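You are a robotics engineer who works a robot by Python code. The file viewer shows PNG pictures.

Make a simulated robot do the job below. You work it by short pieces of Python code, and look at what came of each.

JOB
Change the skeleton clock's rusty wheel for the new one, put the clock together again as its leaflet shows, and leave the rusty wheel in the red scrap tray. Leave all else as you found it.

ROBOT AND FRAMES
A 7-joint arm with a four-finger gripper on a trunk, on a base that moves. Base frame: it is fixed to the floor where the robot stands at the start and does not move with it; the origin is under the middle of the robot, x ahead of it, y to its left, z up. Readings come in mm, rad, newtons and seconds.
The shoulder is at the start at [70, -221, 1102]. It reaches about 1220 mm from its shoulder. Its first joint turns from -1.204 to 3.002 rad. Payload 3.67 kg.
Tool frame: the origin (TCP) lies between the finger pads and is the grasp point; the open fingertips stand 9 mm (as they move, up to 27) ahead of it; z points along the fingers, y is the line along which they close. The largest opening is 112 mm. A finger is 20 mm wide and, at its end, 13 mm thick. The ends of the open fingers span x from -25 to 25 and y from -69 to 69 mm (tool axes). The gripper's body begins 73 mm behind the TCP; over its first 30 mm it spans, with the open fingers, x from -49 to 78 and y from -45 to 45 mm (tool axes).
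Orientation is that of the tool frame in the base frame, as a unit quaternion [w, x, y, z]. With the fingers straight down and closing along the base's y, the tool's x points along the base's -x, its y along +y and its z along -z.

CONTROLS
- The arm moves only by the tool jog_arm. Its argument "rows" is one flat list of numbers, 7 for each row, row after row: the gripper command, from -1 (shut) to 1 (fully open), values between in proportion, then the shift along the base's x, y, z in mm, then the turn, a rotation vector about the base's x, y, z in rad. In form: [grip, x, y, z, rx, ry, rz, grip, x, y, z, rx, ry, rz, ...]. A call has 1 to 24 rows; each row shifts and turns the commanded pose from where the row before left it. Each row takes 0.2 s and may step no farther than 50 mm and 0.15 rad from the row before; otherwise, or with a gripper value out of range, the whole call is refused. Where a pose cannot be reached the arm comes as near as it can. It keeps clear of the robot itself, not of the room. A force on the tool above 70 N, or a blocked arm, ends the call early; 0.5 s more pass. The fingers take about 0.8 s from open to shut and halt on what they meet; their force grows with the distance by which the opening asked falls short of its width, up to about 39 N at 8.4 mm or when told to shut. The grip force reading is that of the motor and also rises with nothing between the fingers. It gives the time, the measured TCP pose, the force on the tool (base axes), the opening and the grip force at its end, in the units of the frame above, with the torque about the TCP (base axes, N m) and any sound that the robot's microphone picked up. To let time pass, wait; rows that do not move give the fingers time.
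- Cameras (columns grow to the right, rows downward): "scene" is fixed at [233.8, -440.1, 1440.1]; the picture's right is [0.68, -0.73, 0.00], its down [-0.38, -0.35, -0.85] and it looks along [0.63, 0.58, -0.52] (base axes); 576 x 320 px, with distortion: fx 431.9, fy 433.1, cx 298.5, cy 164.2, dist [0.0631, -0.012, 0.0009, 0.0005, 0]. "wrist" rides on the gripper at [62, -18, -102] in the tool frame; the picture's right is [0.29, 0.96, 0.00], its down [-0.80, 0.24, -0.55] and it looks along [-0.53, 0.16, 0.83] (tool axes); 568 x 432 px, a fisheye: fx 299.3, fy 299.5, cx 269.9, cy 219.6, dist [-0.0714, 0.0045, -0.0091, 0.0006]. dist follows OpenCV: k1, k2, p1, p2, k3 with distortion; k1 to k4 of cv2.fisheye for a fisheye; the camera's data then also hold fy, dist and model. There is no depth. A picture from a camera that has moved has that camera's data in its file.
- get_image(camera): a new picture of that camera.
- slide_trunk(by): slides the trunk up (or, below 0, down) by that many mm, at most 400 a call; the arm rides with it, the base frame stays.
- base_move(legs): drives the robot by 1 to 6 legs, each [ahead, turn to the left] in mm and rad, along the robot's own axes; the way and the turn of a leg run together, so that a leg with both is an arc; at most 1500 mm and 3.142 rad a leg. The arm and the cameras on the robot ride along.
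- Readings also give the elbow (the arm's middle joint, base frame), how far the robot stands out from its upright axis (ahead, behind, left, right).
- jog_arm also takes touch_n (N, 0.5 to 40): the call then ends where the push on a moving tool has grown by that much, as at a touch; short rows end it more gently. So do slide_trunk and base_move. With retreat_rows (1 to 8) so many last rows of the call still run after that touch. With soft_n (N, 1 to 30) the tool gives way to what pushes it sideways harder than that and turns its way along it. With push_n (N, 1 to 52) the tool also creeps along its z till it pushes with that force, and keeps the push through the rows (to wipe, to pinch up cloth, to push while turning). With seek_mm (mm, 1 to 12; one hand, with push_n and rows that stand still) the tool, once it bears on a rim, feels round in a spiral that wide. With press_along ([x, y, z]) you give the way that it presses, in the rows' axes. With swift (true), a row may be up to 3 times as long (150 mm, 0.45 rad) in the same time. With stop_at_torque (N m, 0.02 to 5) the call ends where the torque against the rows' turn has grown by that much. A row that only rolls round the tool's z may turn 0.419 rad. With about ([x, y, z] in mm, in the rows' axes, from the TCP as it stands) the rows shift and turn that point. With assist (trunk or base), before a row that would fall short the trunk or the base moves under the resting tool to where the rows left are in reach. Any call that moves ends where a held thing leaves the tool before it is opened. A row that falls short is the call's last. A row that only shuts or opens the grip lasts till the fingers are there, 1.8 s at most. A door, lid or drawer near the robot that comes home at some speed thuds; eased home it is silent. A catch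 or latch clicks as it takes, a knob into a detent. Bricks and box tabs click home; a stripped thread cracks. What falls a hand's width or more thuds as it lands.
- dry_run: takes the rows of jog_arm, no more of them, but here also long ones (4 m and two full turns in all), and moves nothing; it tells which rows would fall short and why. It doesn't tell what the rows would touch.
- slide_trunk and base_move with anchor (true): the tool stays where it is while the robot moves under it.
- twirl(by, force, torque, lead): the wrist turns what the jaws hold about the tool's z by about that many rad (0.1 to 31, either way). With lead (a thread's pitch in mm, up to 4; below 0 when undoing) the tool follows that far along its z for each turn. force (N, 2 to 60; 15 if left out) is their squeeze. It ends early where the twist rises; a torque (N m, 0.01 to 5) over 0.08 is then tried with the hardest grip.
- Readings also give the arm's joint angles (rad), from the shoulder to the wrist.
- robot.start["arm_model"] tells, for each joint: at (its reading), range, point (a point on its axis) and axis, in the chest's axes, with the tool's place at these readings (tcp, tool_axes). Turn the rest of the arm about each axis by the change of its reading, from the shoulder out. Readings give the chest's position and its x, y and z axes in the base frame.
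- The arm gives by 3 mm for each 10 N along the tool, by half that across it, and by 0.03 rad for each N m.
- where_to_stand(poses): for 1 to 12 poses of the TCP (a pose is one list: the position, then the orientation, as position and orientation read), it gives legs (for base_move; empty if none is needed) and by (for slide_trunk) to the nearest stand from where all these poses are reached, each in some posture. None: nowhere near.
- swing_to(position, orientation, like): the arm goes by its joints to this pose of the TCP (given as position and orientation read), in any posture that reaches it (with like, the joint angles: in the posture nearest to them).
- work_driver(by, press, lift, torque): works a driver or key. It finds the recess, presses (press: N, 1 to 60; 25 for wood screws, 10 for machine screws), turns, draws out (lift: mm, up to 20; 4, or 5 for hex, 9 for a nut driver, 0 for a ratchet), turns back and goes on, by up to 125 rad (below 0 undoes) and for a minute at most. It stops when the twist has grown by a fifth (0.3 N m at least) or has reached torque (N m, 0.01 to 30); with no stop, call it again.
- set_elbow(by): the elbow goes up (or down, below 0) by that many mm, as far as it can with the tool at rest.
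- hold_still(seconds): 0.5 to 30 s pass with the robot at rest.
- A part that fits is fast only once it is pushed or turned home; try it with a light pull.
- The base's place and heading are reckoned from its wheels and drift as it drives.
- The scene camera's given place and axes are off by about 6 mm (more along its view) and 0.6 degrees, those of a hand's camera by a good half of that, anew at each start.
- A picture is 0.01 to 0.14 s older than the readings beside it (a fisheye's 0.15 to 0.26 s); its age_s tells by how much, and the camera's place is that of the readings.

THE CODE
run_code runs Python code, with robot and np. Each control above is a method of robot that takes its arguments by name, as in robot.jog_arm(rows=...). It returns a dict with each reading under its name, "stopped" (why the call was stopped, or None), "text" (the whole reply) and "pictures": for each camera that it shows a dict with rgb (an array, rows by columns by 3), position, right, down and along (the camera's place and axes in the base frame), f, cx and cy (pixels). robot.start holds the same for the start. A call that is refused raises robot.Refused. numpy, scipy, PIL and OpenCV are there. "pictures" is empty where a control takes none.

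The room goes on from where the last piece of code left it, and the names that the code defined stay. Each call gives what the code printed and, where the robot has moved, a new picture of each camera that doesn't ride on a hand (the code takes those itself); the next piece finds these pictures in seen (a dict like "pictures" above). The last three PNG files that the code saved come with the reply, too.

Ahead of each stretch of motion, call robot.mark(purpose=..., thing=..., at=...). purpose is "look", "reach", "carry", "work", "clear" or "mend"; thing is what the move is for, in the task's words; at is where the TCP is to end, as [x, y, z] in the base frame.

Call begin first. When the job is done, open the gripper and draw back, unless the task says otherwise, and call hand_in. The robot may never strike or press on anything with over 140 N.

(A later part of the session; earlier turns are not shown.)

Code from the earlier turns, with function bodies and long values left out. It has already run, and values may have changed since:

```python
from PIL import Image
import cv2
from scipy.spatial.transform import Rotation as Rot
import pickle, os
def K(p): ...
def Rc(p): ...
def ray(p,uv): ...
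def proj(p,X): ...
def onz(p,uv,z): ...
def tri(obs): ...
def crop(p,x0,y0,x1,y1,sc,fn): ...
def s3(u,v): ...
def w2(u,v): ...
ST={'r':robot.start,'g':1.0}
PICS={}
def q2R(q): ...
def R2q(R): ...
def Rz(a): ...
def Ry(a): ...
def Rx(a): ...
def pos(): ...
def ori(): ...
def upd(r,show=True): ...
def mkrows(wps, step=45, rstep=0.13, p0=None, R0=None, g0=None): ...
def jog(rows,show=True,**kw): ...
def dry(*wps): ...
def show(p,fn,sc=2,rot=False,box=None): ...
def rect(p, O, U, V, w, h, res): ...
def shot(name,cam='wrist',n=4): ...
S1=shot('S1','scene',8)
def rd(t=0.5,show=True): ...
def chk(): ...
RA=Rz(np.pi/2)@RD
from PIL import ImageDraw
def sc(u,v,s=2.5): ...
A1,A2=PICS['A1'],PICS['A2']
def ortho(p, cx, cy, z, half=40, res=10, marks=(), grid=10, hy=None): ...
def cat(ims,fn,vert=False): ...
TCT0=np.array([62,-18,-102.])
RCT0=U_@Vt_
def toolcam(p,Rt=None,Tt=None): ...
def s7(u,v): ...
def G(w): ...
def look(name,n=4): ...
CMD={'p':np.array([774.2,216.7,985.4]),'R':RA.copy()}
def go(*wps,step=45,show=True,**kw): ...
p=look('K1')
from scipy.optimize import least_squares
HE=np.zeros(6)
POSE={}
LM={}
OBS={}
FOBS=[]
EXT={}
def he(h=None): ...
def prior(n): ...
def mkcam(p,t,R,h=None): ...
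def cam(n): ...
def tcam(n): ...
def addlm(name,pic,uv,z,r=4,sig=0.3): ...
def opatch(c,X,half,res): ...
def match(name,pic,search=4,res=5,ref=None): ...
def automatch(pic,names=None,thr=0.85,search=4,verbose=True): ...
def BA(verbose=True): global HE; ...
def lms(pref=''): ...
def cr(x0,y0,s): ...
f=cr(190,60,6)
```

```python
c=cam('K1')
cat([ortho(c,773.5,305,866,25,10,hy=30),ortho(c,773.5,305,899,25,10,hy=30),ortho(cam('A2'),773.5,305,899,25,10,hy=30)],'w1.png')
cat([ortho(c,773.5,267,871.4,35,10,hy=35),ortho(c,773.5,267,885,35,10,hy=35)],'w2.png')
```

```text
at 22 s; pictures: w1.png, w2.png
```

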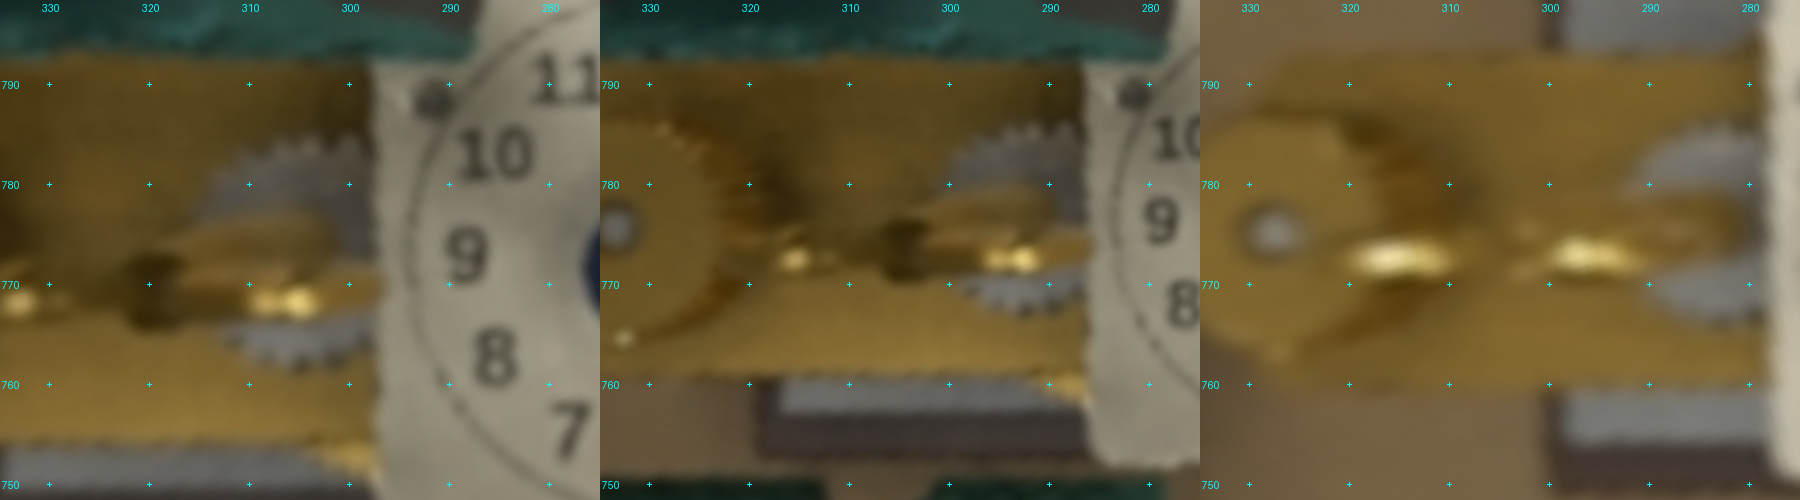

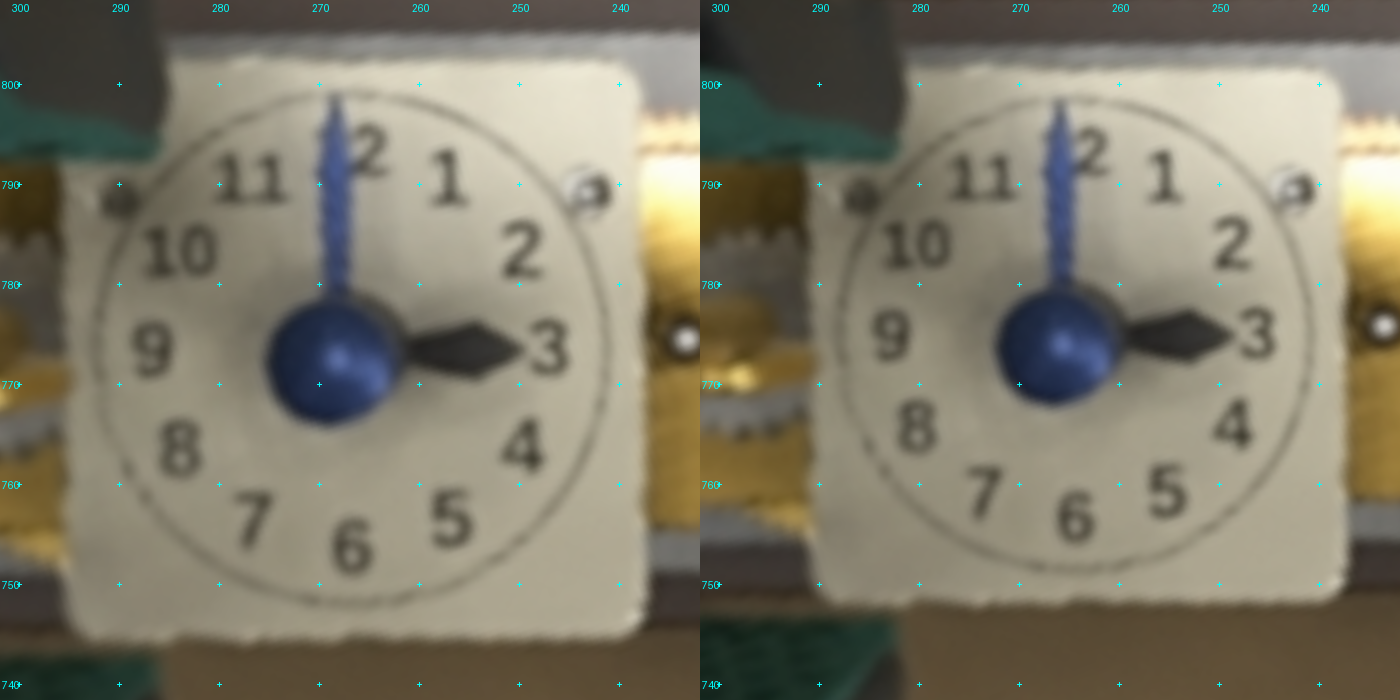

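```python
OFF=np.zeros(3)
def setoff(n):
    global OFF
    OFF=PICS[n]['cmd']-POSE[n][0]; print('actual',POSE[n][0],'OFF',OFF)
def at(*P): return np.array(P[0] if len(P)==1 else P,float)+OFF
def grip(w,n=1,show=True): return jog([[G(w) if w is not None else -1,0,0,0,0,0,0]]*n,show)
def up(d): return CMD['p']+np.array([0,0,d])
del OBS[('A2','dialNR')]
setoff('K1')
go((at(773.35,304,916),RA,G(24)),step=15)
p=look('K2'); automatch('K2'); BA(); setoff('K2')
show(p,'w1.png',5,box=(170,60,370,260))
```

```text
actual [773.991 298.013 944.174] OFF [-0.491  0.987  0.826]
t 23.0 stop None p [772.8, 305.1, 916.4] q [-0.002, -0.707, 0.707, 0.0] F [0.0, 0.6, 0.2] M [-0.01, 0.0, 0.01] w 24.5 gf 0.1 {}
K2 read [772.8 304.6 916.6] cam [774.046 305.665 918.325] cmd [772.859 304.987 916.826] w 24.5 gf 0.0 F [0.13, -0.2, -0.2] dR [0.    0.003 0.   ] [-0.002  0.003 -0.004]
K2 d3 0.98 [-0.4  0.9]; d5 0.98 [-0.5  1. ]; d7 0.96 [-0.4  1. ]; d8 0.94 [-0.5  1.1]; d10 0.85 [-0.5  1.1]; d1 0.98 [-0.3  0.9]; d2 0.99 [-0.4  1. ]; d4 0.98 [-0.5  0.9]; nutL 0.92 [-0.4  1.4]; dialNR 0.99 [-0.2  1. ]; n2 0.98 [0.1 0.9]; n3 0.98 [-0.1  1.1]; n5 0.97 [-0.   1.2]; n6 0.94 [0.1 1.9]
HE [-0.445  0.053 -0.953] [-2.364 -5.426  0.903] EXT {36.4: 26.4, 112.2: 9.0}
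A1 [872.4   150.517 999.015] d [-0.568  0.058  0.402] [ 0.211  0.931 -0.547] n 13 rms 0.06 []
A2 [774.119 217.154 985.426] d [-0.11   0.16   0.105] [ 0.27  -0.198  0.736] n 16 rms 0.05 []
K1 [773.89  298.352 944.349] d [ 0.45   0.314 -0.176] [ 0.32  -0.309  0.242] n 16 rms 0.07 []
K2 [773.651 304.599 917.2  ] d [ 0.228 -0.533 -0.262] [-0.319  0.007  0.122] n 14 rms 0.08 []
F rms 0.4811887850831692
actual [773.651 304.599 917.2  ] OFF [-0.793  0.388 -0.374]
at 23 s; pictures: scene, w1.png
```

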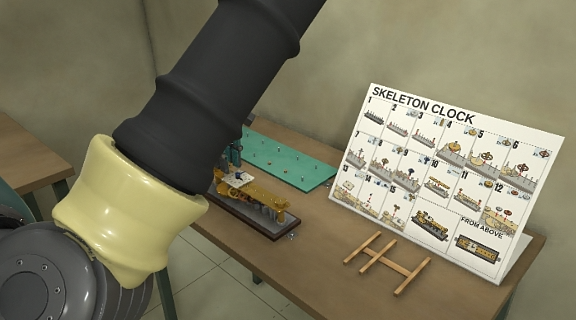

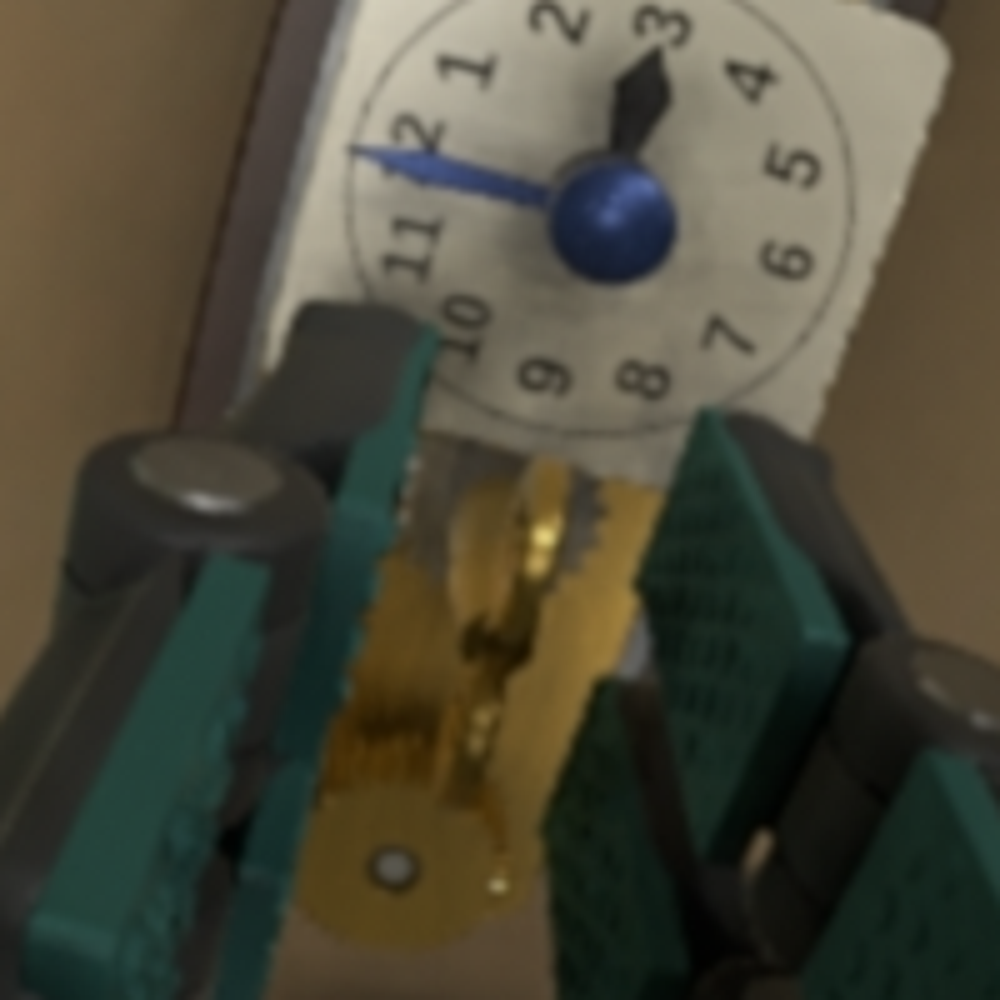

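```python
f=cr(170,60,5)
for xy,uv in [((25,-1),f(440,330)),((25,1),f(703,408)),((5,1),f(634,583)),((-5,1),f(598,680)),((-25,1),f(543,830))]: FOBS.append((24.5,xy,uv))
r=grip(0.6); print(r['text'])
robot.mark(purpose='carry',thing='winding key',at=[1013,366,845])
go((up(6),),step=3,touch_n=15)
p=look('K3'); show(p,'w1.png',5,box=(170,60,370,260))
```

```text
t 24.0 stop None p [772.8, 304.8, 916.2] q [-0.002, -0.707, 0.707, 0.002] F [-1.2, 1.1, 0.6] M [0.03, 0.04, -0.04] w 3.2 gf 35.5 {'heard': 'pop'}
time_s: 24.0
position: [772.8, 304.8, 916.2]
orientation: [-0.002, -0.707, 0.707, 0.002]
wrist_force: [-1.2, 1.1, 0.6]
mean force: [0.14, 0.0, 0.13]
moment: [0.03, 0.04, -0.04]
grip_width: 3.2
grip_force: 35.5
joint angles: [2.454, 0.525, 0.475, 2.047, -0.986, -0.862, -0.082]
elbow: [711.2, -66.8, 1436.2]
joints allow a turn about the tool's z of: [4.014, -3.142]
trunk travel left (down, up): [-550.0, 290.0]
robot x, y, heading: [125.9, 89.5, 0.616]
stands out: [721.0, 280.0, 300.0, 560.0]
chest position: [126.9, 89.6, 1103.8]
chest axes: [[0.8157, 0.5785, -0.0002], [-0.5785, 0.8157, 0.0004], [0.0004, -0.0002, 1.0]]
heard: pop
t 24.8 stop None p [772.7, 305.2, 923.7] q [-0.002, -0.706, 0.708, 0.001] F [-0.9, 0.0, -0.4] M [-0.04, 0.07, -0.01] w 3.2 gf 35.4 {}
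K3 read [772.7 305.4 923.8] cam [774.01  304.117 923.29 ] cmd [772.859 304.987 922.826] w 3.2 gf 35.7 F [-0.63, 0.11, -0.26] dR [ 0.     0.003 -0.003] [-0.002  0.002 -0.003]
at 25 s; pictures: scene, w1.png
```

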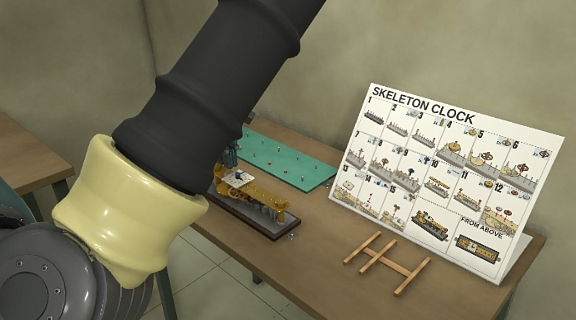

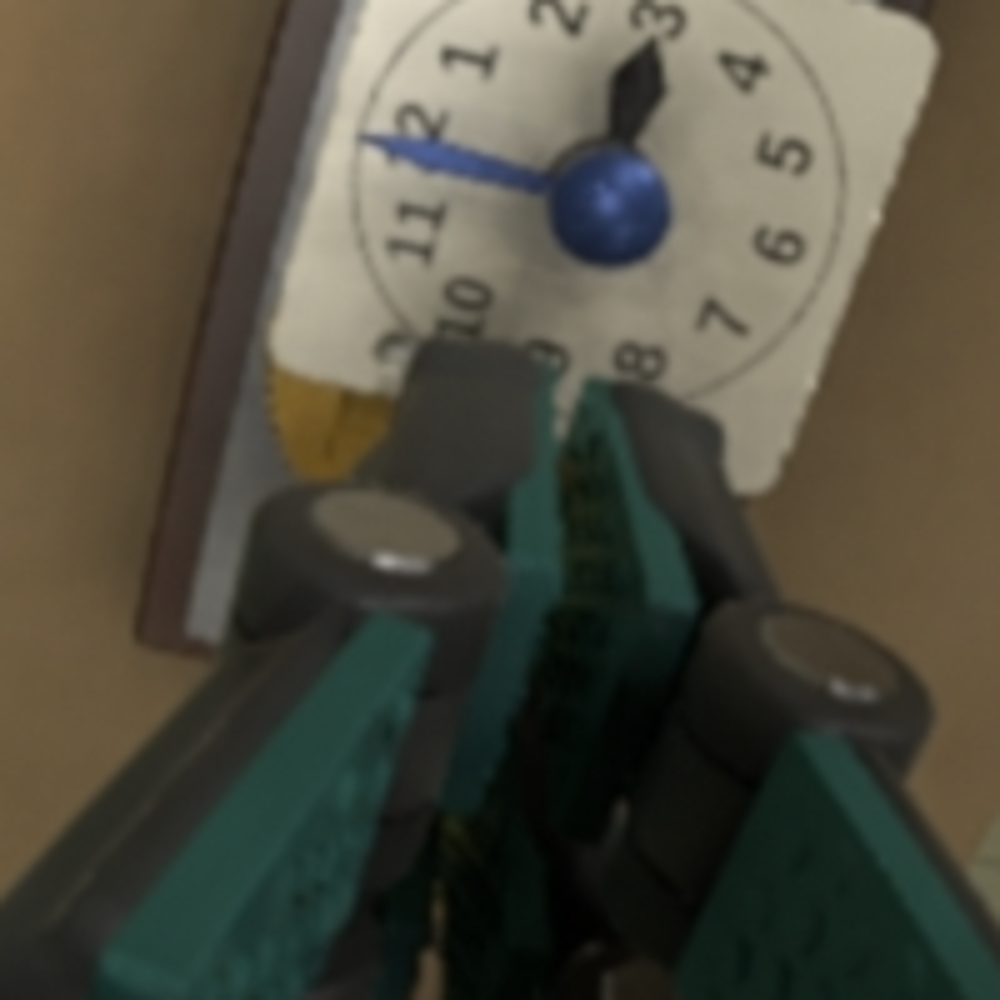

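```python
go((up(25),),(at(860,330,945),),step=30)
p=look('K4'); automatch('K4'); BA(); setoff('K4')
show(p,'w1.png',2.5); show(p,'w2.png',6,box=(20,0,220,220)); show(p,'w3.png',6,box=(350,60,530,260))
```

```text
t 26.7 stop None p [859.1, 331.4, 945.5] q [-0.002, -0.706, 0.708, 0.0] F [0.6, -0.6, 0.0] M [0.04, -0.02, 0.02] w 3.2 gf 35.2 {}
K4 read [858.9 331.5 945.3] cam [860.422 332.564 946.898] cmd [859.207 330.388 944.626] w 3.2 gf 35.1 F [-0.17, -0.18, -0.12] dR [-0.001  0.001  0.   ] [-0.003 -0.    -0.005]
K4 d5 0.97 [-1.2  0.2]; d7 0.96 [-1.2  0.1]; d8 0.96 [-1.3  0. ]; d10 0.90 [-1.1  0.2]; d1 0.96 [-1.3  0.1]; d2 0.95 [-1.1  0.2]; d4 0.98 [-1.3  0.1]; dialNR 0.98 [-1.4  0.1]
HE [-0.303  0.063 -0.879] [-2.17  -6.408  1.171] EXT {36.4: 26.4, 112.2: 9.1, 24.5: 26.4}
A1 [872.183 150.615 999.072] d [-0.785  0.156  0.459] [ 0.326  1.274 -0.607] n 13 rms 0.06 []
A2 [773.972 217.213 985.446] d [-0.258  0.219  0.125] [ 0.229 -0.191  0.769] n 16 rms 0.05 []
K1 [773.751 298.361 944.331] d [ 0.312  0.324 -0.194] [ 0.337 -0.302  0.185] n 16 rms 0.06 []
K2 [773.521 304.627 917.235] d [ 0.098 -0.506 -0.227] [-0.356  0.124  0.079] n 14 rms 0.09 []
K4 [860.295 331.839 945.887] d [ 0.634 -0.193 -0.212] [ 0.115 -0.464  0.574] n 8 rms 0.05 []
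F rms 0.5579568330138204
actual [860.295 331.839 945.887] OFF [-1.087 -1.451 -1.261]
at 27 s; pictures: scene, w1.png, w2.png, w3.png
```

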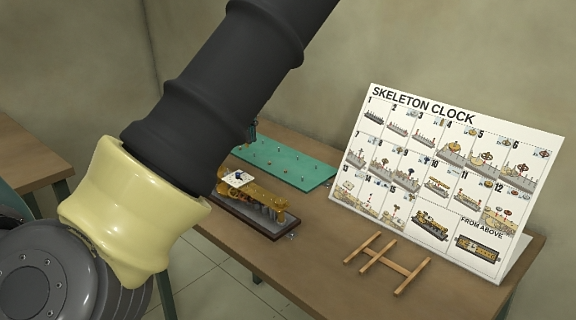

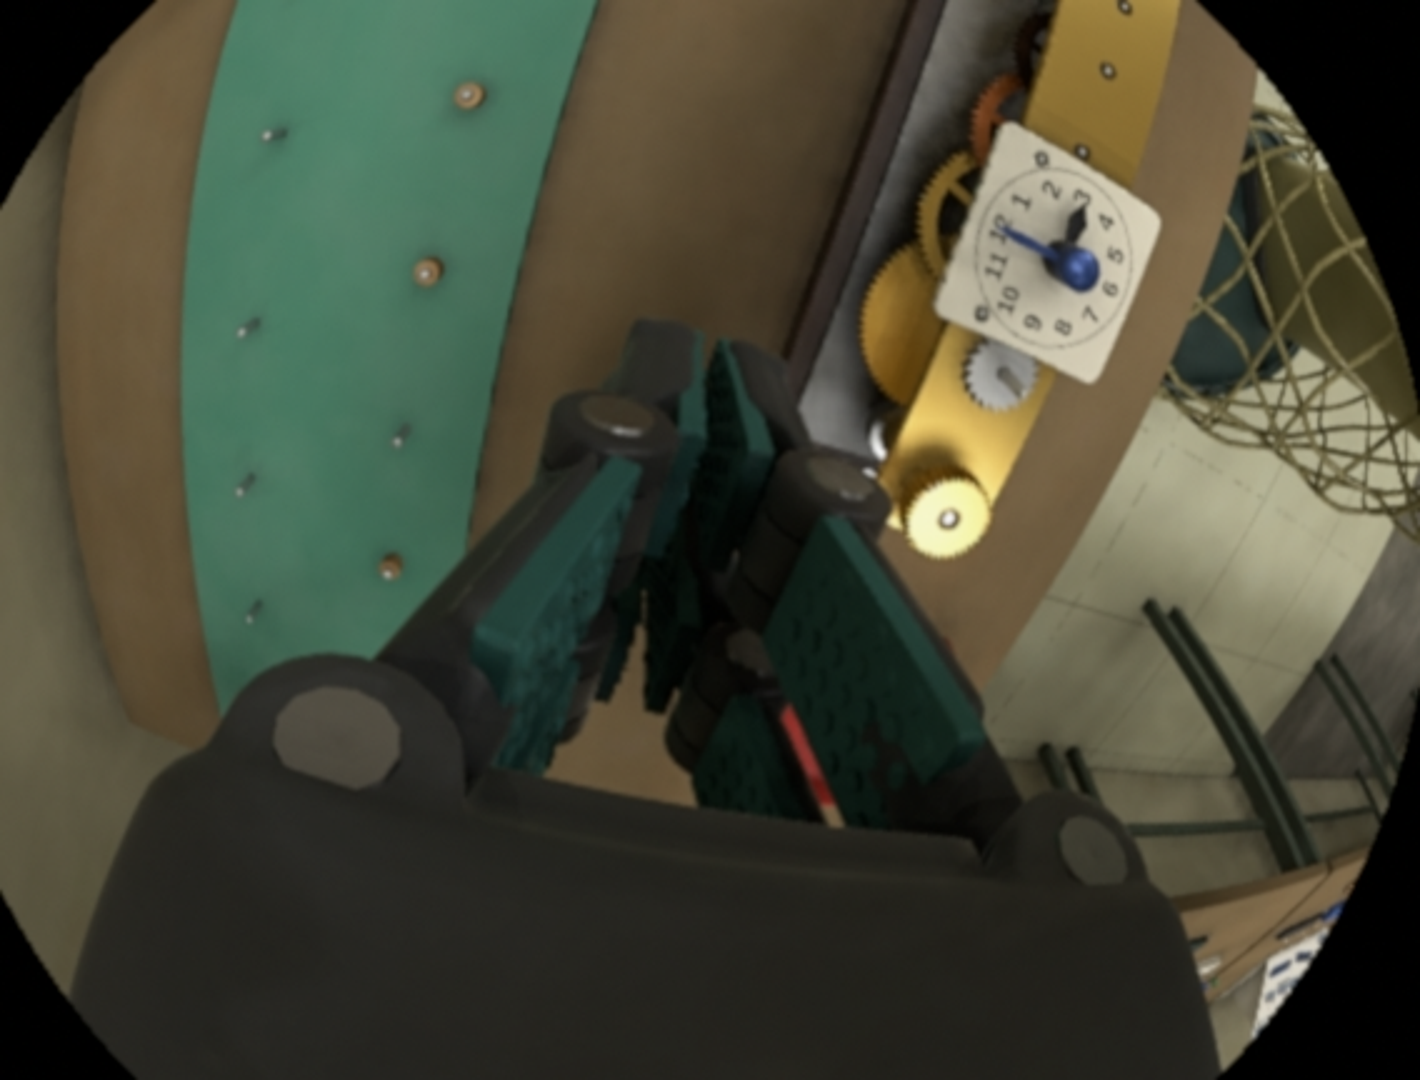

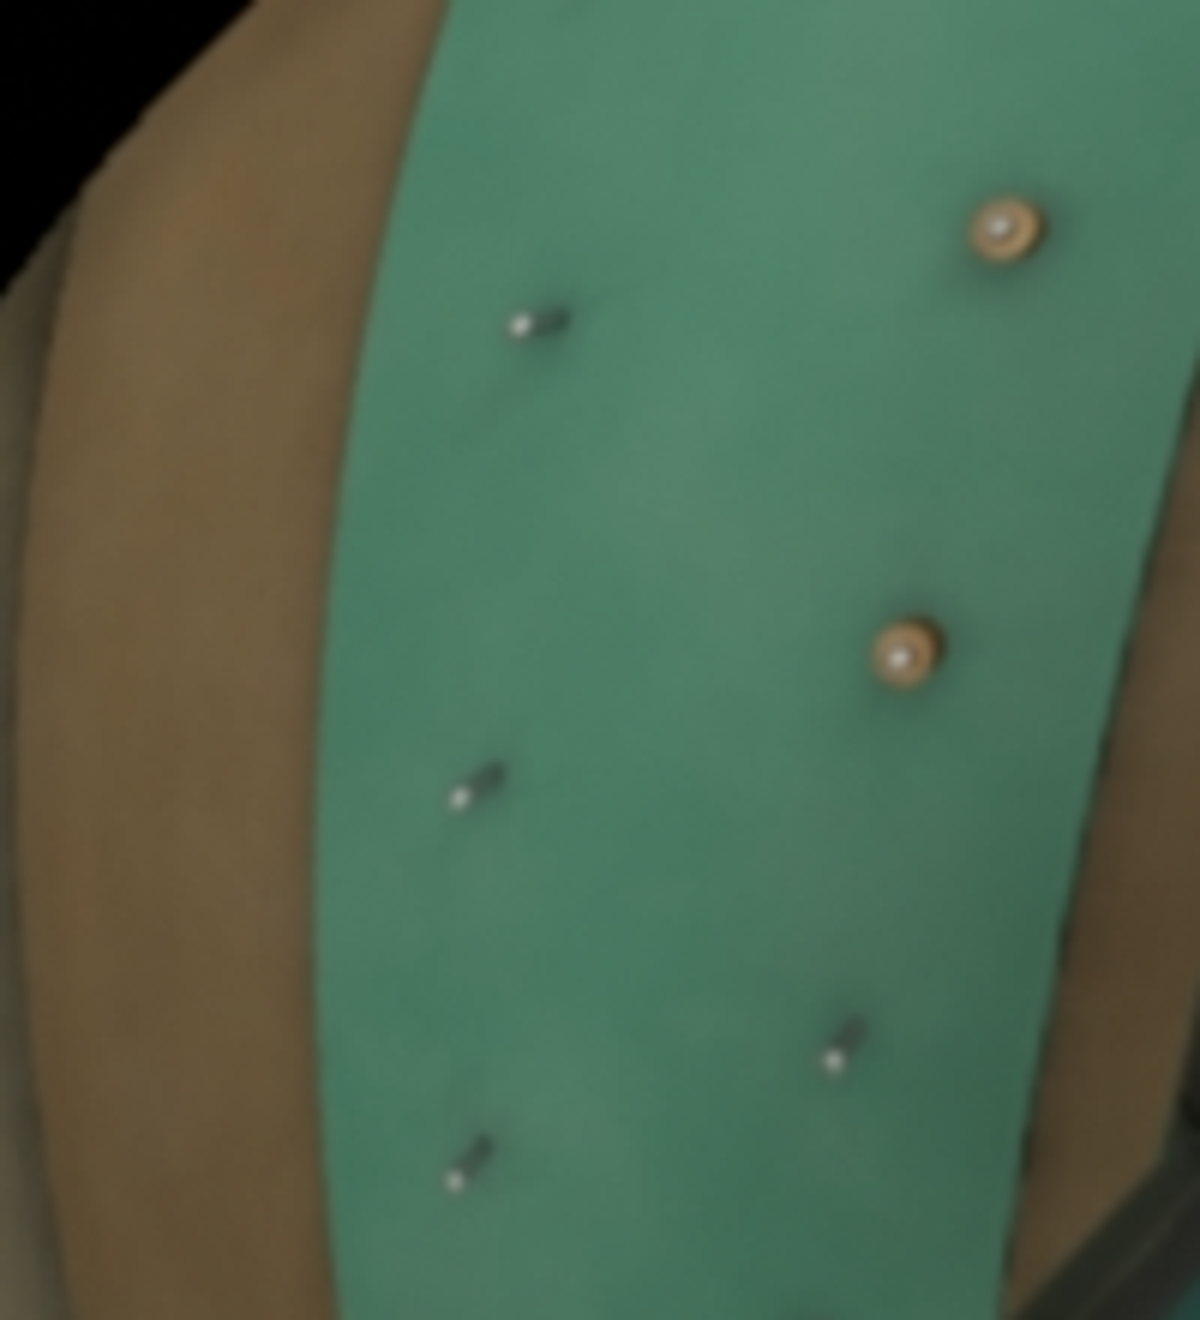

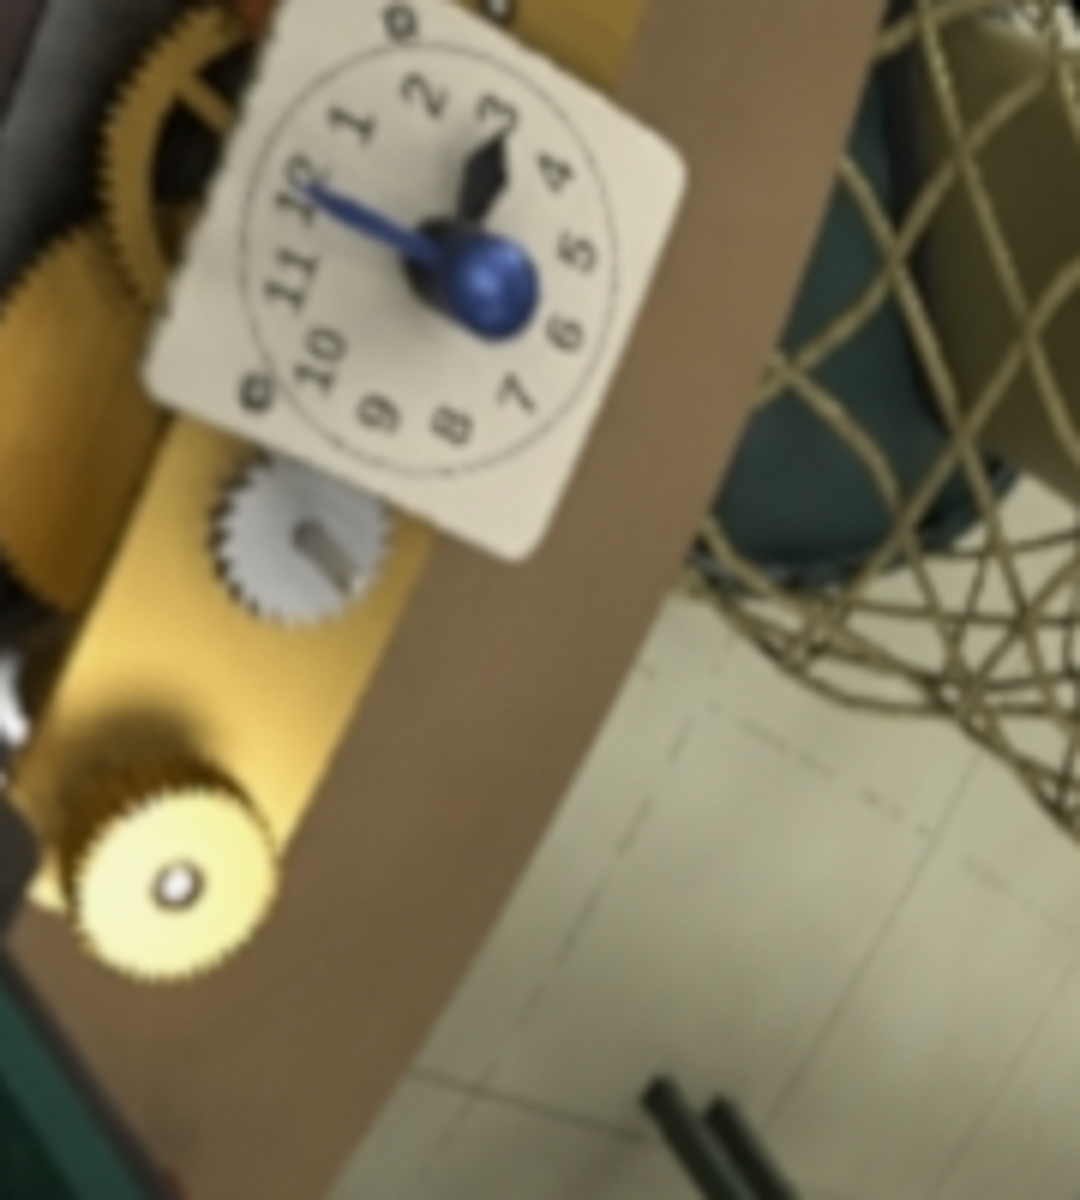

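```python
for n in ['n2','n3','n5','n6']:
    for k in [k for k in OBS if k[1]==n]: del OBS[k]
    del LM[n]
def blob(pic,X,rad=3.2,ch='min'):
    c=cam(pic); uv=proj(c,X); dist=np.linalg.norm(X-c['position']); ppm=299/dist
    if not(6<uv[0]<560 and 5<uv[1]<330) or np.hypot(uv[0]-270,uv[1]-220)>305: return None
    R_=max(4,rad*ppm); S=4; n=int(R_*S*1.6)
    u,v=np.meshgrid(uv[0]+np.arange(-n,n+1)/S,uv[1]+np.arange(-n,n+1)/S)
    im=cv2.remap(c['rgb'],u.astype(np.float32),v.astype(np.float32),cv2.INTER_CUBIC).astype(float)
    a=im.min(2); rr=np.hypot(u-uv[0],v-uv[1]); bg=np.median(a[(rr>R_)&(rr<1.6*R_)])
    a=(a-bg)*(rr<R_); mx=a.max()
    if mx<25: return None
    from scipy import ndimage
    lab,_=ndimage.label(a>0.4*mx); m=lab==lab[np.unravel_index(a.argmax(),a.shape)]
    if m[rr>0.93*R_].any(): return None
    w_=np.clip(a,0,0.7*mx)*m-0.4*mx*m
    return np.array([(w_*u).sum(),(w_*v).sum()])/w_.sum(),mx,np.sqrt(m.sum()/np.pi)/S/ppm
def occl(pic,X):
    # is the line of sight blocked by the gripper (rough boxes)?
    t,R=POSE.get(pic) or prior(pic); Xt=R.T@(np.array(X)-t); C=he()[1]; w=PICS[pic]['w']/2
    if proj(cam(pic),X)[1]>300: return True
    for s in np.linspace(0.1,1,90):
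        q=C+s*(Xt-C)
        if abs(q[0])<28 and ((-25<q[2]<30 and w-3<abs(q[1])<w+21) or (q[2]<=-25 and w-3<abs(q[1])<max(w+22,45))): return True
    return False
def autoblob(pic,verbose=True,rad=3.2):
    out=[]
    for n,L in LM.items():
        if L.get('blob') and L['on']:
            OBS.pop((pic,n),None)
            if occl(pic,L['X']): continue
            b=blob(pic,L['X'],rad)
            if b: OBS[(pic,n)]=(b[0],0.4); out.append('%s %s r%.1f'%(n,np.round(b[0]-proj(cam(pic),L['X']),1),b[2]))
    if verbose: print(pic,'; '.join(out))
def addblob(name,pic,uv,z,zs=3):
    addlm(name,pic,uv,z,0); LM[name]['blob']=True; LM[name]['zs']=zs
f=cr(20,0,6)
for n,uv,z in [('f2',(521,325),817),('f3',(460,797),817),('f4',(455,1181),817),('n2',(1000,227),813),('n3',(899,657),813),('n4',(834,1060),815)]: addblob(n,'K4',f(*uv),z)
addblob('n5','K4',sc(388,574),813);addblob('f5','K4',sc(251,618),817);addblob('n1','A1',sc(593,472),815);addblob('f1','A1',sc(483,557),817);addblob('n6','K1',sc(236,679),813)
for it in range(2):
    for pn in ['A1','A2','K1','K2','K4']: autoblob(pn,it==1,4.5 if it==0 else 3.5)
    BA(it==1)
lms('n');lms('f');lms('mat')
```

```text
HE [-0.393 -0.01  -0.867] [-2.646 -5.709  1.011] EXT {36.4: 26.5, 112.2: 9.1, 24.5: 26.5}
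A1 f2 [0.1 0. ] r1.9; f3 [-0.1 -0. ] r2.0; n2 [0.1 0.1] r2.0; n3 [-0.1 -0.2] r2.1; n1 [0.1 0. ] r2.3; f1 [-0.1  0.2] r2.0
A2 n1 [-0.1 -0. ] r2.0; f1 [ 0.  -0.1] r1.7
K1 f2 [-0.   0.1] r1.7; f3 [ 0. -0.] r1.7; f4 [-0.1  0.1] r1.8; n2 [0.1 0.1] r1.4; n3 [-0.2  0.1] r1.7; n4 [ 0.  -0.1] r1.6; f5 [0. 0.] r2.2; f1 [ 0.1 -0. ] r1.7
K2 f2 [ 0.1 -0.1] r1.6; f3 [-0.1  0. ] r1.6; f4 [ 0.1 -0.1] r1.8; n2 [ 0.  -0.1] r1.3; n3 [-0.1  0.1] r1.5; n4 [-0.   0.1] r1.6; f5 [ 0. -0.] r2.1
K4 f2 [-0.1 -0. ] r1.5; f3 [0.1 0. ] r1.6; f4 [ 0.  -0.1] r1.7; n2 [-0.1 -0.1] r1.4; n3 [ 0.2 -0. ] r1.5
HE [-0.394 -0.011 -0.868] [-2.649 -5.7    1.01 ] EXT {36.4: 26.5, 112.2: 9.1, 24.5: 26.5}
A1 [872.268 150.498 999.044] d [-0.7    0.039  0.43 ] [ 0.426  1.361 -0.736] n 19 rms 0.08 []
A2 [773.962 217.223 985.451] d [-0.268  0.229  0.129] [ 0.305 -0.089  0.75 ] n 18 rms 0.05 []
K1 [773.724 298.418 944.292] d [ 0.285  0.38  -0.233] [-0.213 -0.082  0.163] n 20 rms 0.07 []
K2 [773.458 304.628 917.215] d [ 0.034 -0.505 -0.248] [-0.506 -0.164 -0.007] n 17 rms 0.09 []
K4 [860.31  331.888 945.887] d [ 0.649 -0.144 -0.212] [ 0.603 -0.53   0.803] n 13 rms 0.07 []
F rms 0.5620362881352161
nutL [773.   348.64 876.58] 3 | nutR [773.86 121.98 876.18] 2 | n2 [943.9  276.71 814.23] 4 | n3 [943.84 340.27 814.07] 4 | n4 [944.9  405.25 815.27] 2 | n5 [943.12 468.06 813.  ] 0 | n1 [944.14 213.36 815.87] 2 | n6 [942.5  531.84 813.  ] 0 | 
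f2 [1014.21  297.37  816.99] 4 | f3 [1014.5   373.25  816.39] 4 | f4 [1014.    443.89  816.74] 3 | f5 [1013.83  514.49  816.91] 2 | f1 [1014.64  226.93  816.81] 3 | 
matNR [913.61 171.33 804.02] 2 | matFR [1051.93  172.64  805.  ] 1 |
at 27 s; pictures: none, as the robot has not moved
```

```python
def loc(n,**kw):
    p=look(n)
    automatch(n,verbose=False,**kw); autoblob(n,False,4.5); BA(False); automatch(n,**kw); autoblob(n,True,3.5); BAl(n); setoff(n); return p
def BAl(n):
    BA(False); by=[k[1] for k in OBS if k[0]==n]
    e=np.atleast_2d(proj(cam(n),[LM[l]['X'] for l in by]))-np.array([OBS[(n,l)][0] for l in by])
    pr=prior(n)
    print(n,'d',POSE[n][0]-pr[0],'rot vs cmd',Rot.from_matrix(POSE[n][1]@PICS[n]['cmdR'].T).as_rotvec()*1000,'n',len(by),'rms %.2f'%np.sqrt((e**2).mean()),[(l,np.round(x,1).tolist()) for l,x in zip(by,e) if np.hypot(*x)>0.8])
def tool(n,X): return POSE[n][1].T@(np.array(X,float)-POSE[n][0])
def world(n,x): return POSE[n][0]+POSE[n][1]@np.array(x,float)
print('key in tool',tool('K2',[773.1,304.4,866]))
setoff('K4')
robot.mark(purpose='carry',thing='winding key',at=[1014,297,856])
go((at(975,305,900),),(at(1014.2,297.6,875),),step=30)
p=loc('K5'); show(p,'w1.png',2.5)
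print('key bottom',world('K5',[0.2,0,51.2]),LM['f2']['X'])
```

```text
key in tool [ 0.152  0.224 51.216]
actual [860.31  331.888 945.887] OFF [-1.103 -1.5   -1.261]
t 29.1 stop None p [1012.6, 296.3, 873.6] q [-0.001, -0.707, 0.707, 0.0] F [0.4, -0.7, -0.4] M [-0.01, -0.03, 0.0] w 3.2 gf 35.7 {}
K5 read [1012.9  296.3  873.2] cam [1013.834  296.957  874.208] cmd [1013.097  296.1    873.739] w 3.2 gf 35.9 F [-0.28, -0.17, -0.55] dR [-0.001  0.001  0.   ] [-0.004  0.003 -0.004]
HE [-0.416 -0.071 -0.722] [-2.968 -5.626  0.67 ] EXT {36.4: 26.6, 112.2: 9.2, 24.5: 26.6}
K5 d8 0.89 [-2.3 -0. ]; d1 0.85 [-2.1  0. ]; matNR 0.86 [0. 0.]
K5 n2 [0.  0.1] r1.3; n1 [ 1.8 -0.3] r2.0; f1 [ 0.  -0.1] r1.1
HE [-0.397  0.034 -0.69 ] [-2.291 -5.725  0.923] EXT {36.4: 26.6, 112.2: 9.2, 24.5: 26.6}
K5 d [ 0.556 -0.237 -0.682] rot vs cmd [-2.833  1.299 -1.718] n 6 rms 0.08 []
actual [1013.923  296.392  873.022] OFF [-0.826 -0.292  0.717]
key bottom [1013.856  296.047  821.823] [1013.687  297.247  817.426]
at 30 s; pictures: scene, w1.png
```

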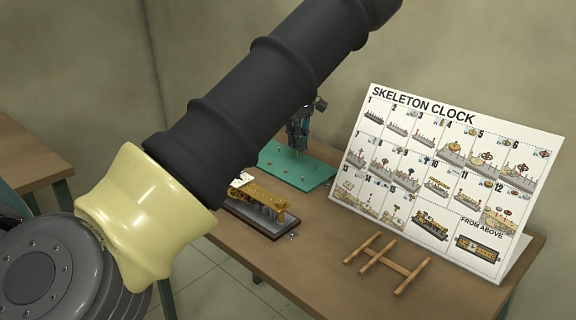

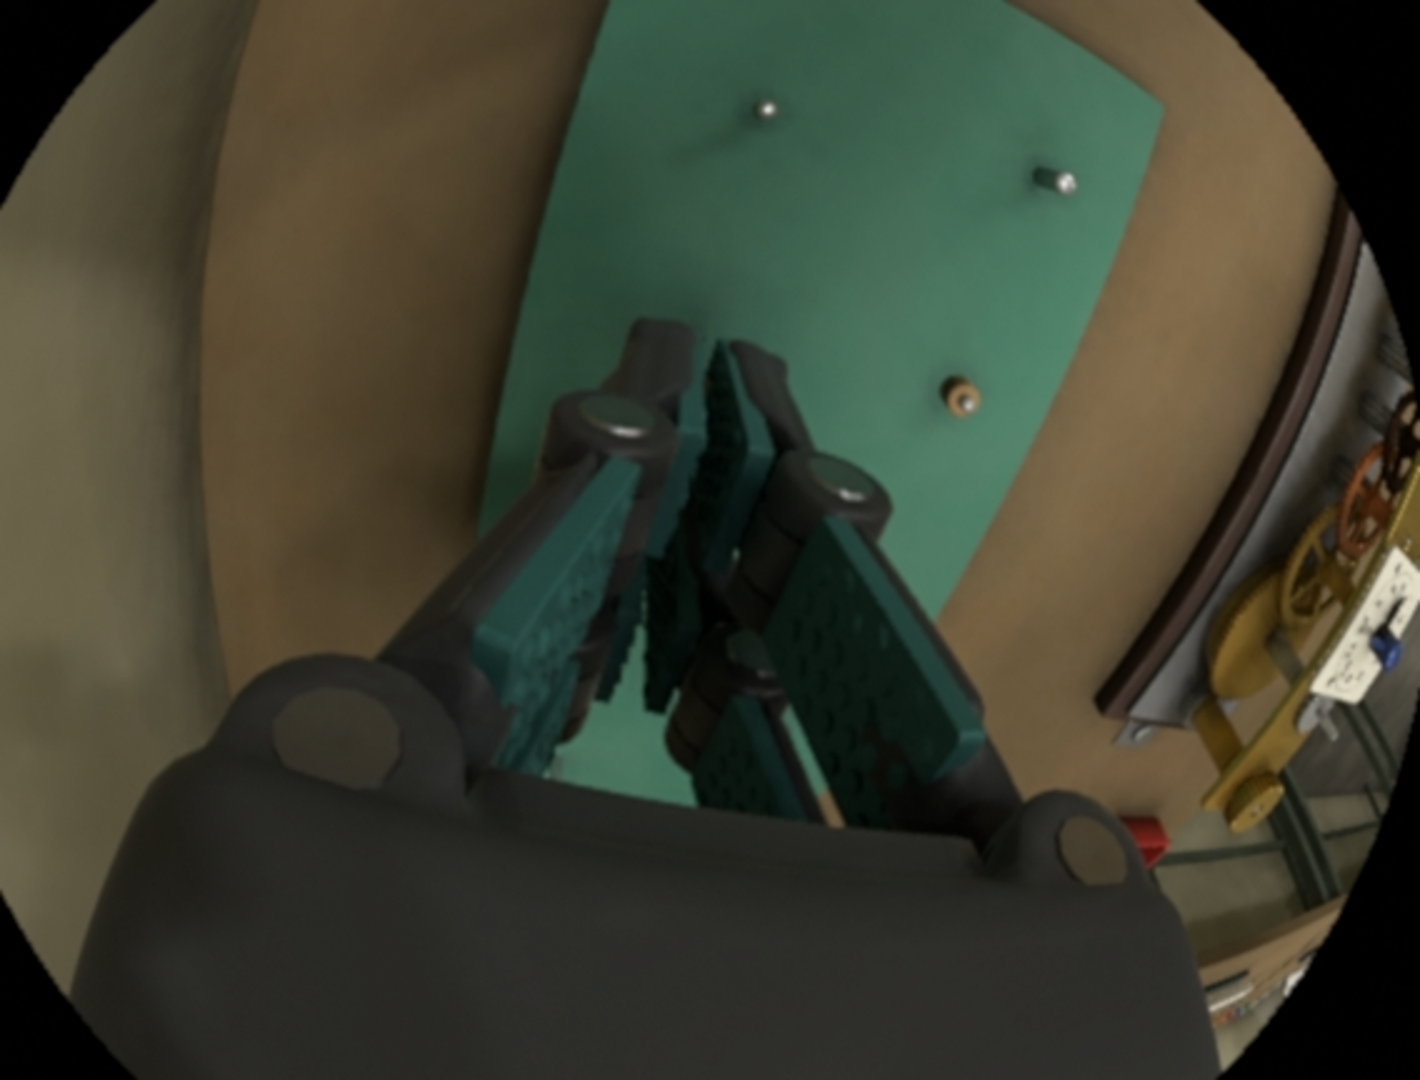

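```python
def prune():
    for k in [k for k in OBS if np.hypot(*(OBS[k][0]-[270,220]))>272 and LM[k[1]]['ref'][0]!=k[0]]: del OBS[k]
_BA=BA
def BA(v=True): prune(); _BA(v)
BA(False); BAl('K5'); setoff('K5')
kb=world('K5',[0.15,0,51.2]); d=LM['f2']['X']-kb; print(kb,LM['f2']['X'],d)
P=CMD['p']+[d[0],d[1],-2]
r=go((P,),(P+[0,0,-17.5],),step=4,touch_n=3)
```

```text
HE [-0.378 -0.062 -0.681] [-2.934 -5.963  0.705] EXT {36.4: 26.6, 112.2: 9.2, 24.5: 26.6}
HE [-0.378 -0.062 -0.681] [-2.934 -5.963  0.705] EXT {36.4: 26.6, 112.2: 9.2, 24.5: 26.6}
K5 d [ 0.526 -0.247 -0.409] rot vs cmd [-2.836  1.776 -1.522] n 4 rms 0.08 []
actual [1013.894  296.382  873.295] OFF [-0.796 -0.282  0.444]
[1013.802  296.087  822.096] [1013.54   297.322  817.475] [-0.262  1.236 -4.621]
t 31.0 stop stopped in row 4: the force on the tool changed by as much as was asked; the commanded pose now lies on the row's line, as far along as the tool got p [1013.8, 297.5, 866.8] q [-0.001, -0.707, 0.707, 0.0] F [-0.1, 0.5, -0.3] M [-0.01, -0.03, 0.02] w 3.2 gf 35.3 {}
time_s: 31.0
position: [1013.8, 297.5, 866.8]
orientation: [-0.001, -0.707, 0.707, 0.0]
wrist_force: [-0.1, 0.5, -0.3]
moment: [-0.01, -0.03, 0.02]
grip_width: 3.2
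grip_force: 35.3
joint angles: [2.171, 0.59, 0.511, 1.496, -0.925, -1.016, -0.508]
elbow: [785.0, -53.3, 1325.9]
joints allow a turn about the tool's z of: [4.712, -2.618]
trunk travel left (down, up): [-549.0, 291.0]
robot x, y, heading: [125.9, 89.5, 0.616]
stands out: [910.0, 280.0, 300.0, 592.0]
chest position: [127.8, 89.4, 1101.5]
chest axes: [[0.8157, 0.5784, -0.0003], [-0.5784, 0.8157, 0.0005], [0.0005, -0.0002, 1.0]]
stopped in row 4: the force on the tool changed by as much as was asked; the commanded pose now lies on the row's line, as far along as the tool got
at 31 s; pictures: scene
```

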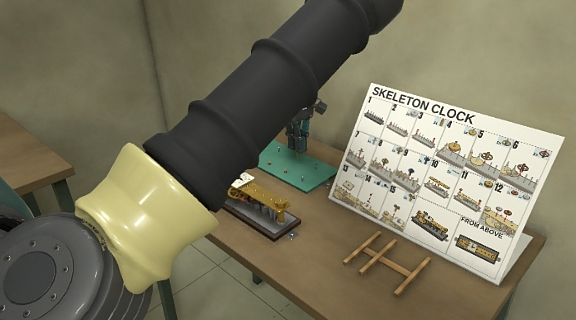

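```python
p=loc('K6')
kb=world('K6',[0.15,0,51.2]); d=LM['f2']['X']-kb; print(kb,LM['f2']['X'],d)
S=shot('S2','scene',8); show(S,'s.png',14,box=(270,115,330,175))
```

```text
K6 read [1014.   297.2  866.7] cam [1014.791  297.264  868.69 ] cmd [1013.8  297.5  866.8] w 3.2 gf 35.3 F [-0.85, 0.31, 0.52] dR [ 0.     0.003 -0.   ] [-0.001  0.    -0.004]
HE [-0.369 -0.038 -0.642] [-2.776 -6.037  0.751] EXT {36.4: 26.6, 112.2: 9.3, 24.5: 26.6}
K6 d1 0.86 [-3.4  0.2]; matNR 0.86 [-0.1 -0. ]
K6 n2 [-0.   0.1] r1.3; n1 [ 0.  -0.1] r2.0; f1 [ 0. -0.] r1.2
HE [-0.369 -0.039 -0.642] [-2.78  -6.033  0.75 ] EXT {36.4: 26.6, 112.2: 9.3, 24.5: 26.6}
K6 d [ 0.136  0.08  -0.424] rot vs cmd [-0.098  1.243 -1.974] n 4 rms 0.06 []
actual [1014.531  297.311  867.271] OFF [-0.731  0.189 -0.471]
[1014.395  297.084  816.071] [1013.488  297.298  817.54 ] [-0.907  0.214  1.469]
at 32 s; pictures: scene, s.png
```

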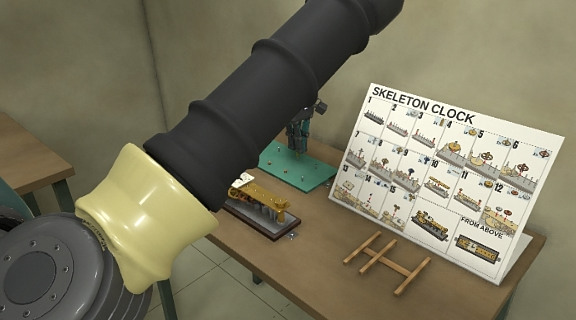

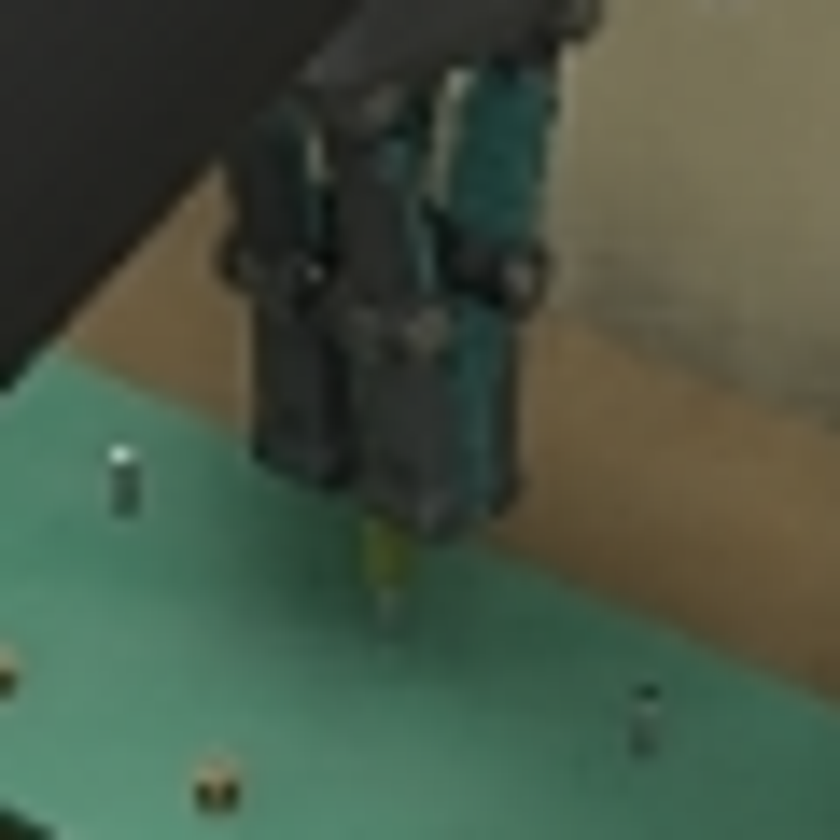

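```python
P=CMD['p']+[-0.7,0.2,-0.5]
r=go((P,),(P+[0,0,-13],),step=3.5,touch_n=5)
p=loc('K7')
kb=world('K7',[0.15,0,51.2]); print(kb,LM['f2']['X'])
```

```text
t 33.0 stop None p [1011.6, 297.0, 854.0] q [-0.002, -0.707, 0.707, 0.001] F [-0.7, 0.8, 1.0] M [0.02, 0.0, -0.01] w 3.2 gf 35.1 {}
K7 read [1011.6  297.   854. ] cam [1013.161  297.152  854.394] cmd [1013.1  297.7  853.3] w 3.2 gf 35.6 F [-0.44, 1.0, 1.38] dR [ 0.003  0.003 -0.   ] [ 0.     0.002 -0.003]
HE [-0.399 -0.075 -0.584] [-3.027 -5.819  0.68 ] EXT {36.4: 26.7, 112.2: 9.3, 24.5: 26.7}
K7 
K7 n2 [0.1 0.2] r1.2; n1 [-0.1 -0.2] r1.9; f1 [0.1 0.1] r1.1
HE [-0.399 -0.075 -0.584] [-3.027 -5.822  0.679] EXT {36.4: 26.7, 112.2: 9.3, 24.5: 26.7}
K7 d [ 0.88   0.164 -0.398] rot vs cmd [ 1.531  2.101 -1.836] n 3 rms 0.13 []
actual [1013.26   297.24   853.799] OFF [-0.16   0.46  -0.499]
[1013.08   297.096  802.6  ] [1013.214  297.198  817.666]
at 33 s; pictures: scene
```

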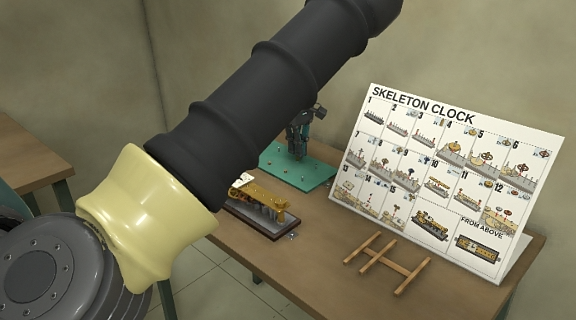

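```python
robot.mark(purpose='clear',thing='winding key',at=[1013,297,890])
grip(24)
p=loc('K8'); show(p,'w1.png',5,box=(170,60,370,260))
def circ(c,X,r,n=60):
    a=np.linspace(0,2*np.pi,n); return proj(c,np.array(X)+r*np.c_[np.cos(a),np.sin(a),0*a])
def view(n,X,half=20,out=560,circs=(),pts=(),c=None,gam=1.0,lines=()):
    # virtual pinhole view, upright, centred on X
    c=c or cam(n); X=np.array(X,float); a=X-c['position']; a/=np.linalg.norm(a); u=np.cross(a,[0,0,1.]); 
    if np.linalg.norm(u)<0.05: u=np.array([0,-1,0.])-a*(-a[1])
    u/=np.linalg.norm(u); v=np.cross(a,u); res=out/(2*half)
    arr=rect(c,X-half*u-half*v,u,v,2*half,2*half,res)
    if gam!=1: arr=(255*(arr/255.)**gam).astype(np.uint8)
    im=Image.fromarray(arr); d=ImageDraw.Draw(im); D=np.linalg.norm(X-c['position'])
    def f(P):
        P=np.atleast_2d(P)-c['position']; P=P*(D/(P@a))[:,None]
        return np.c_[(P@u+half)*res-.5,(P@v+half)*res-.5]
    t=np.linspace(0,2*np.pi,37)
    for C,r in circs:
        for q in f(np.array(C)+r*np.c_[np.cos(t),np.sin(t),0*t]): d.ellipse([q[0]-1,q[1]-1,q[0]+1,q[1]+1],fill=(255,0,0))
    for P in pts:
        q=f(P)[0]; d.line([q[0]-5,q[1],q[0]+5,q[1]],fill=(0,255,255)); d.line([q[0],q[1]-5,q[0],q[1]+5],fill=(0,255,255))
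    for A_,B_ in lines:
        for q in f(np.linspace(A_,B_,25)): d.ellipse([q[0]-1,q[1]-1,q[0]+1,q[1]+1],fill=(255,0,255))
    d.text((3,3),n,fill=(255,255,0)); return im
lms('d')
C0=np.array([773.25,267.1,0]);Z=lambda X,z: np.array([X[0],X[1],z])
cs=[(Z(C0,886),6),(Z(C0,878),6),(Z(C0,872),6)]
cat([view(n,Z(C0,878),28,560,cs,[Z(C0+[25,0,0],879),Z(C0+[0,-17,0],873)],gam=0.7) for n in ['K2','K4','K7']],'w2.png')
```

```text
t 34.2 stop None p [1012.0, 296.6, 853.5] q [-0.001, -0.707, 0.707, 0.002] F [0.3, 0.4, -0.4] M [-0.01, -0.03, -0.01] w 23.8 gf 0.1 {}
K8 read [1013.3  297.   853.5] cam [1014.843  297.719  852.936] cmd [1013.1  297.7  853.3] w 23.8 gf 0.1 F [-0.52, -0.01, 0.13] dR [ 0.003  0.003 -0.   ] [-0.001  0.002 -0.002]
HE [-0.379 -0.068 -0.585] [-2.956 -5.997  0.637] EXT {36.4: 26.7, 112.2: 9.3, 24.5: 26.7}
K8 
K8 n2 [0.1 0.2] r1.3; n1 [-0.2 -0.2] r1.9; f1 [ 0.1 -0. ] r1.1
HE [-0.379 -0.067 -0.585] [-2.952 -5.997  0.638] EXT {36.4: 26.7, 112.2: 9.3, 24.5: 26.7}
K8 d [-0.167 -0.225  0.07 ] rot vs cmd [ 0.669  2.666 -1.233] n 3 rms 0.15 []
actual [1013.905  297.135  853.288] OFF [-0.805  0.565  0.012]
d3 [773.14 247.66 871.93] 4 | d5 [756.01 257.28 871.57] 5 | d7 [756.18 277.18 871.58] 5 | d8 [763.16 284.3  871.5 ] 4 | d10 [782.82 284.56 871.91] 3 | d1 [789.98 257.62 871.66] 4 | d2 [782.92 250.14 871.66] 5 | d4 [763.24 249.81 871.54] 5 | dialNR [745.19 238.77 870.58] 4 |
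at 35 s; pictures: scene, w1.png, w2.png
```

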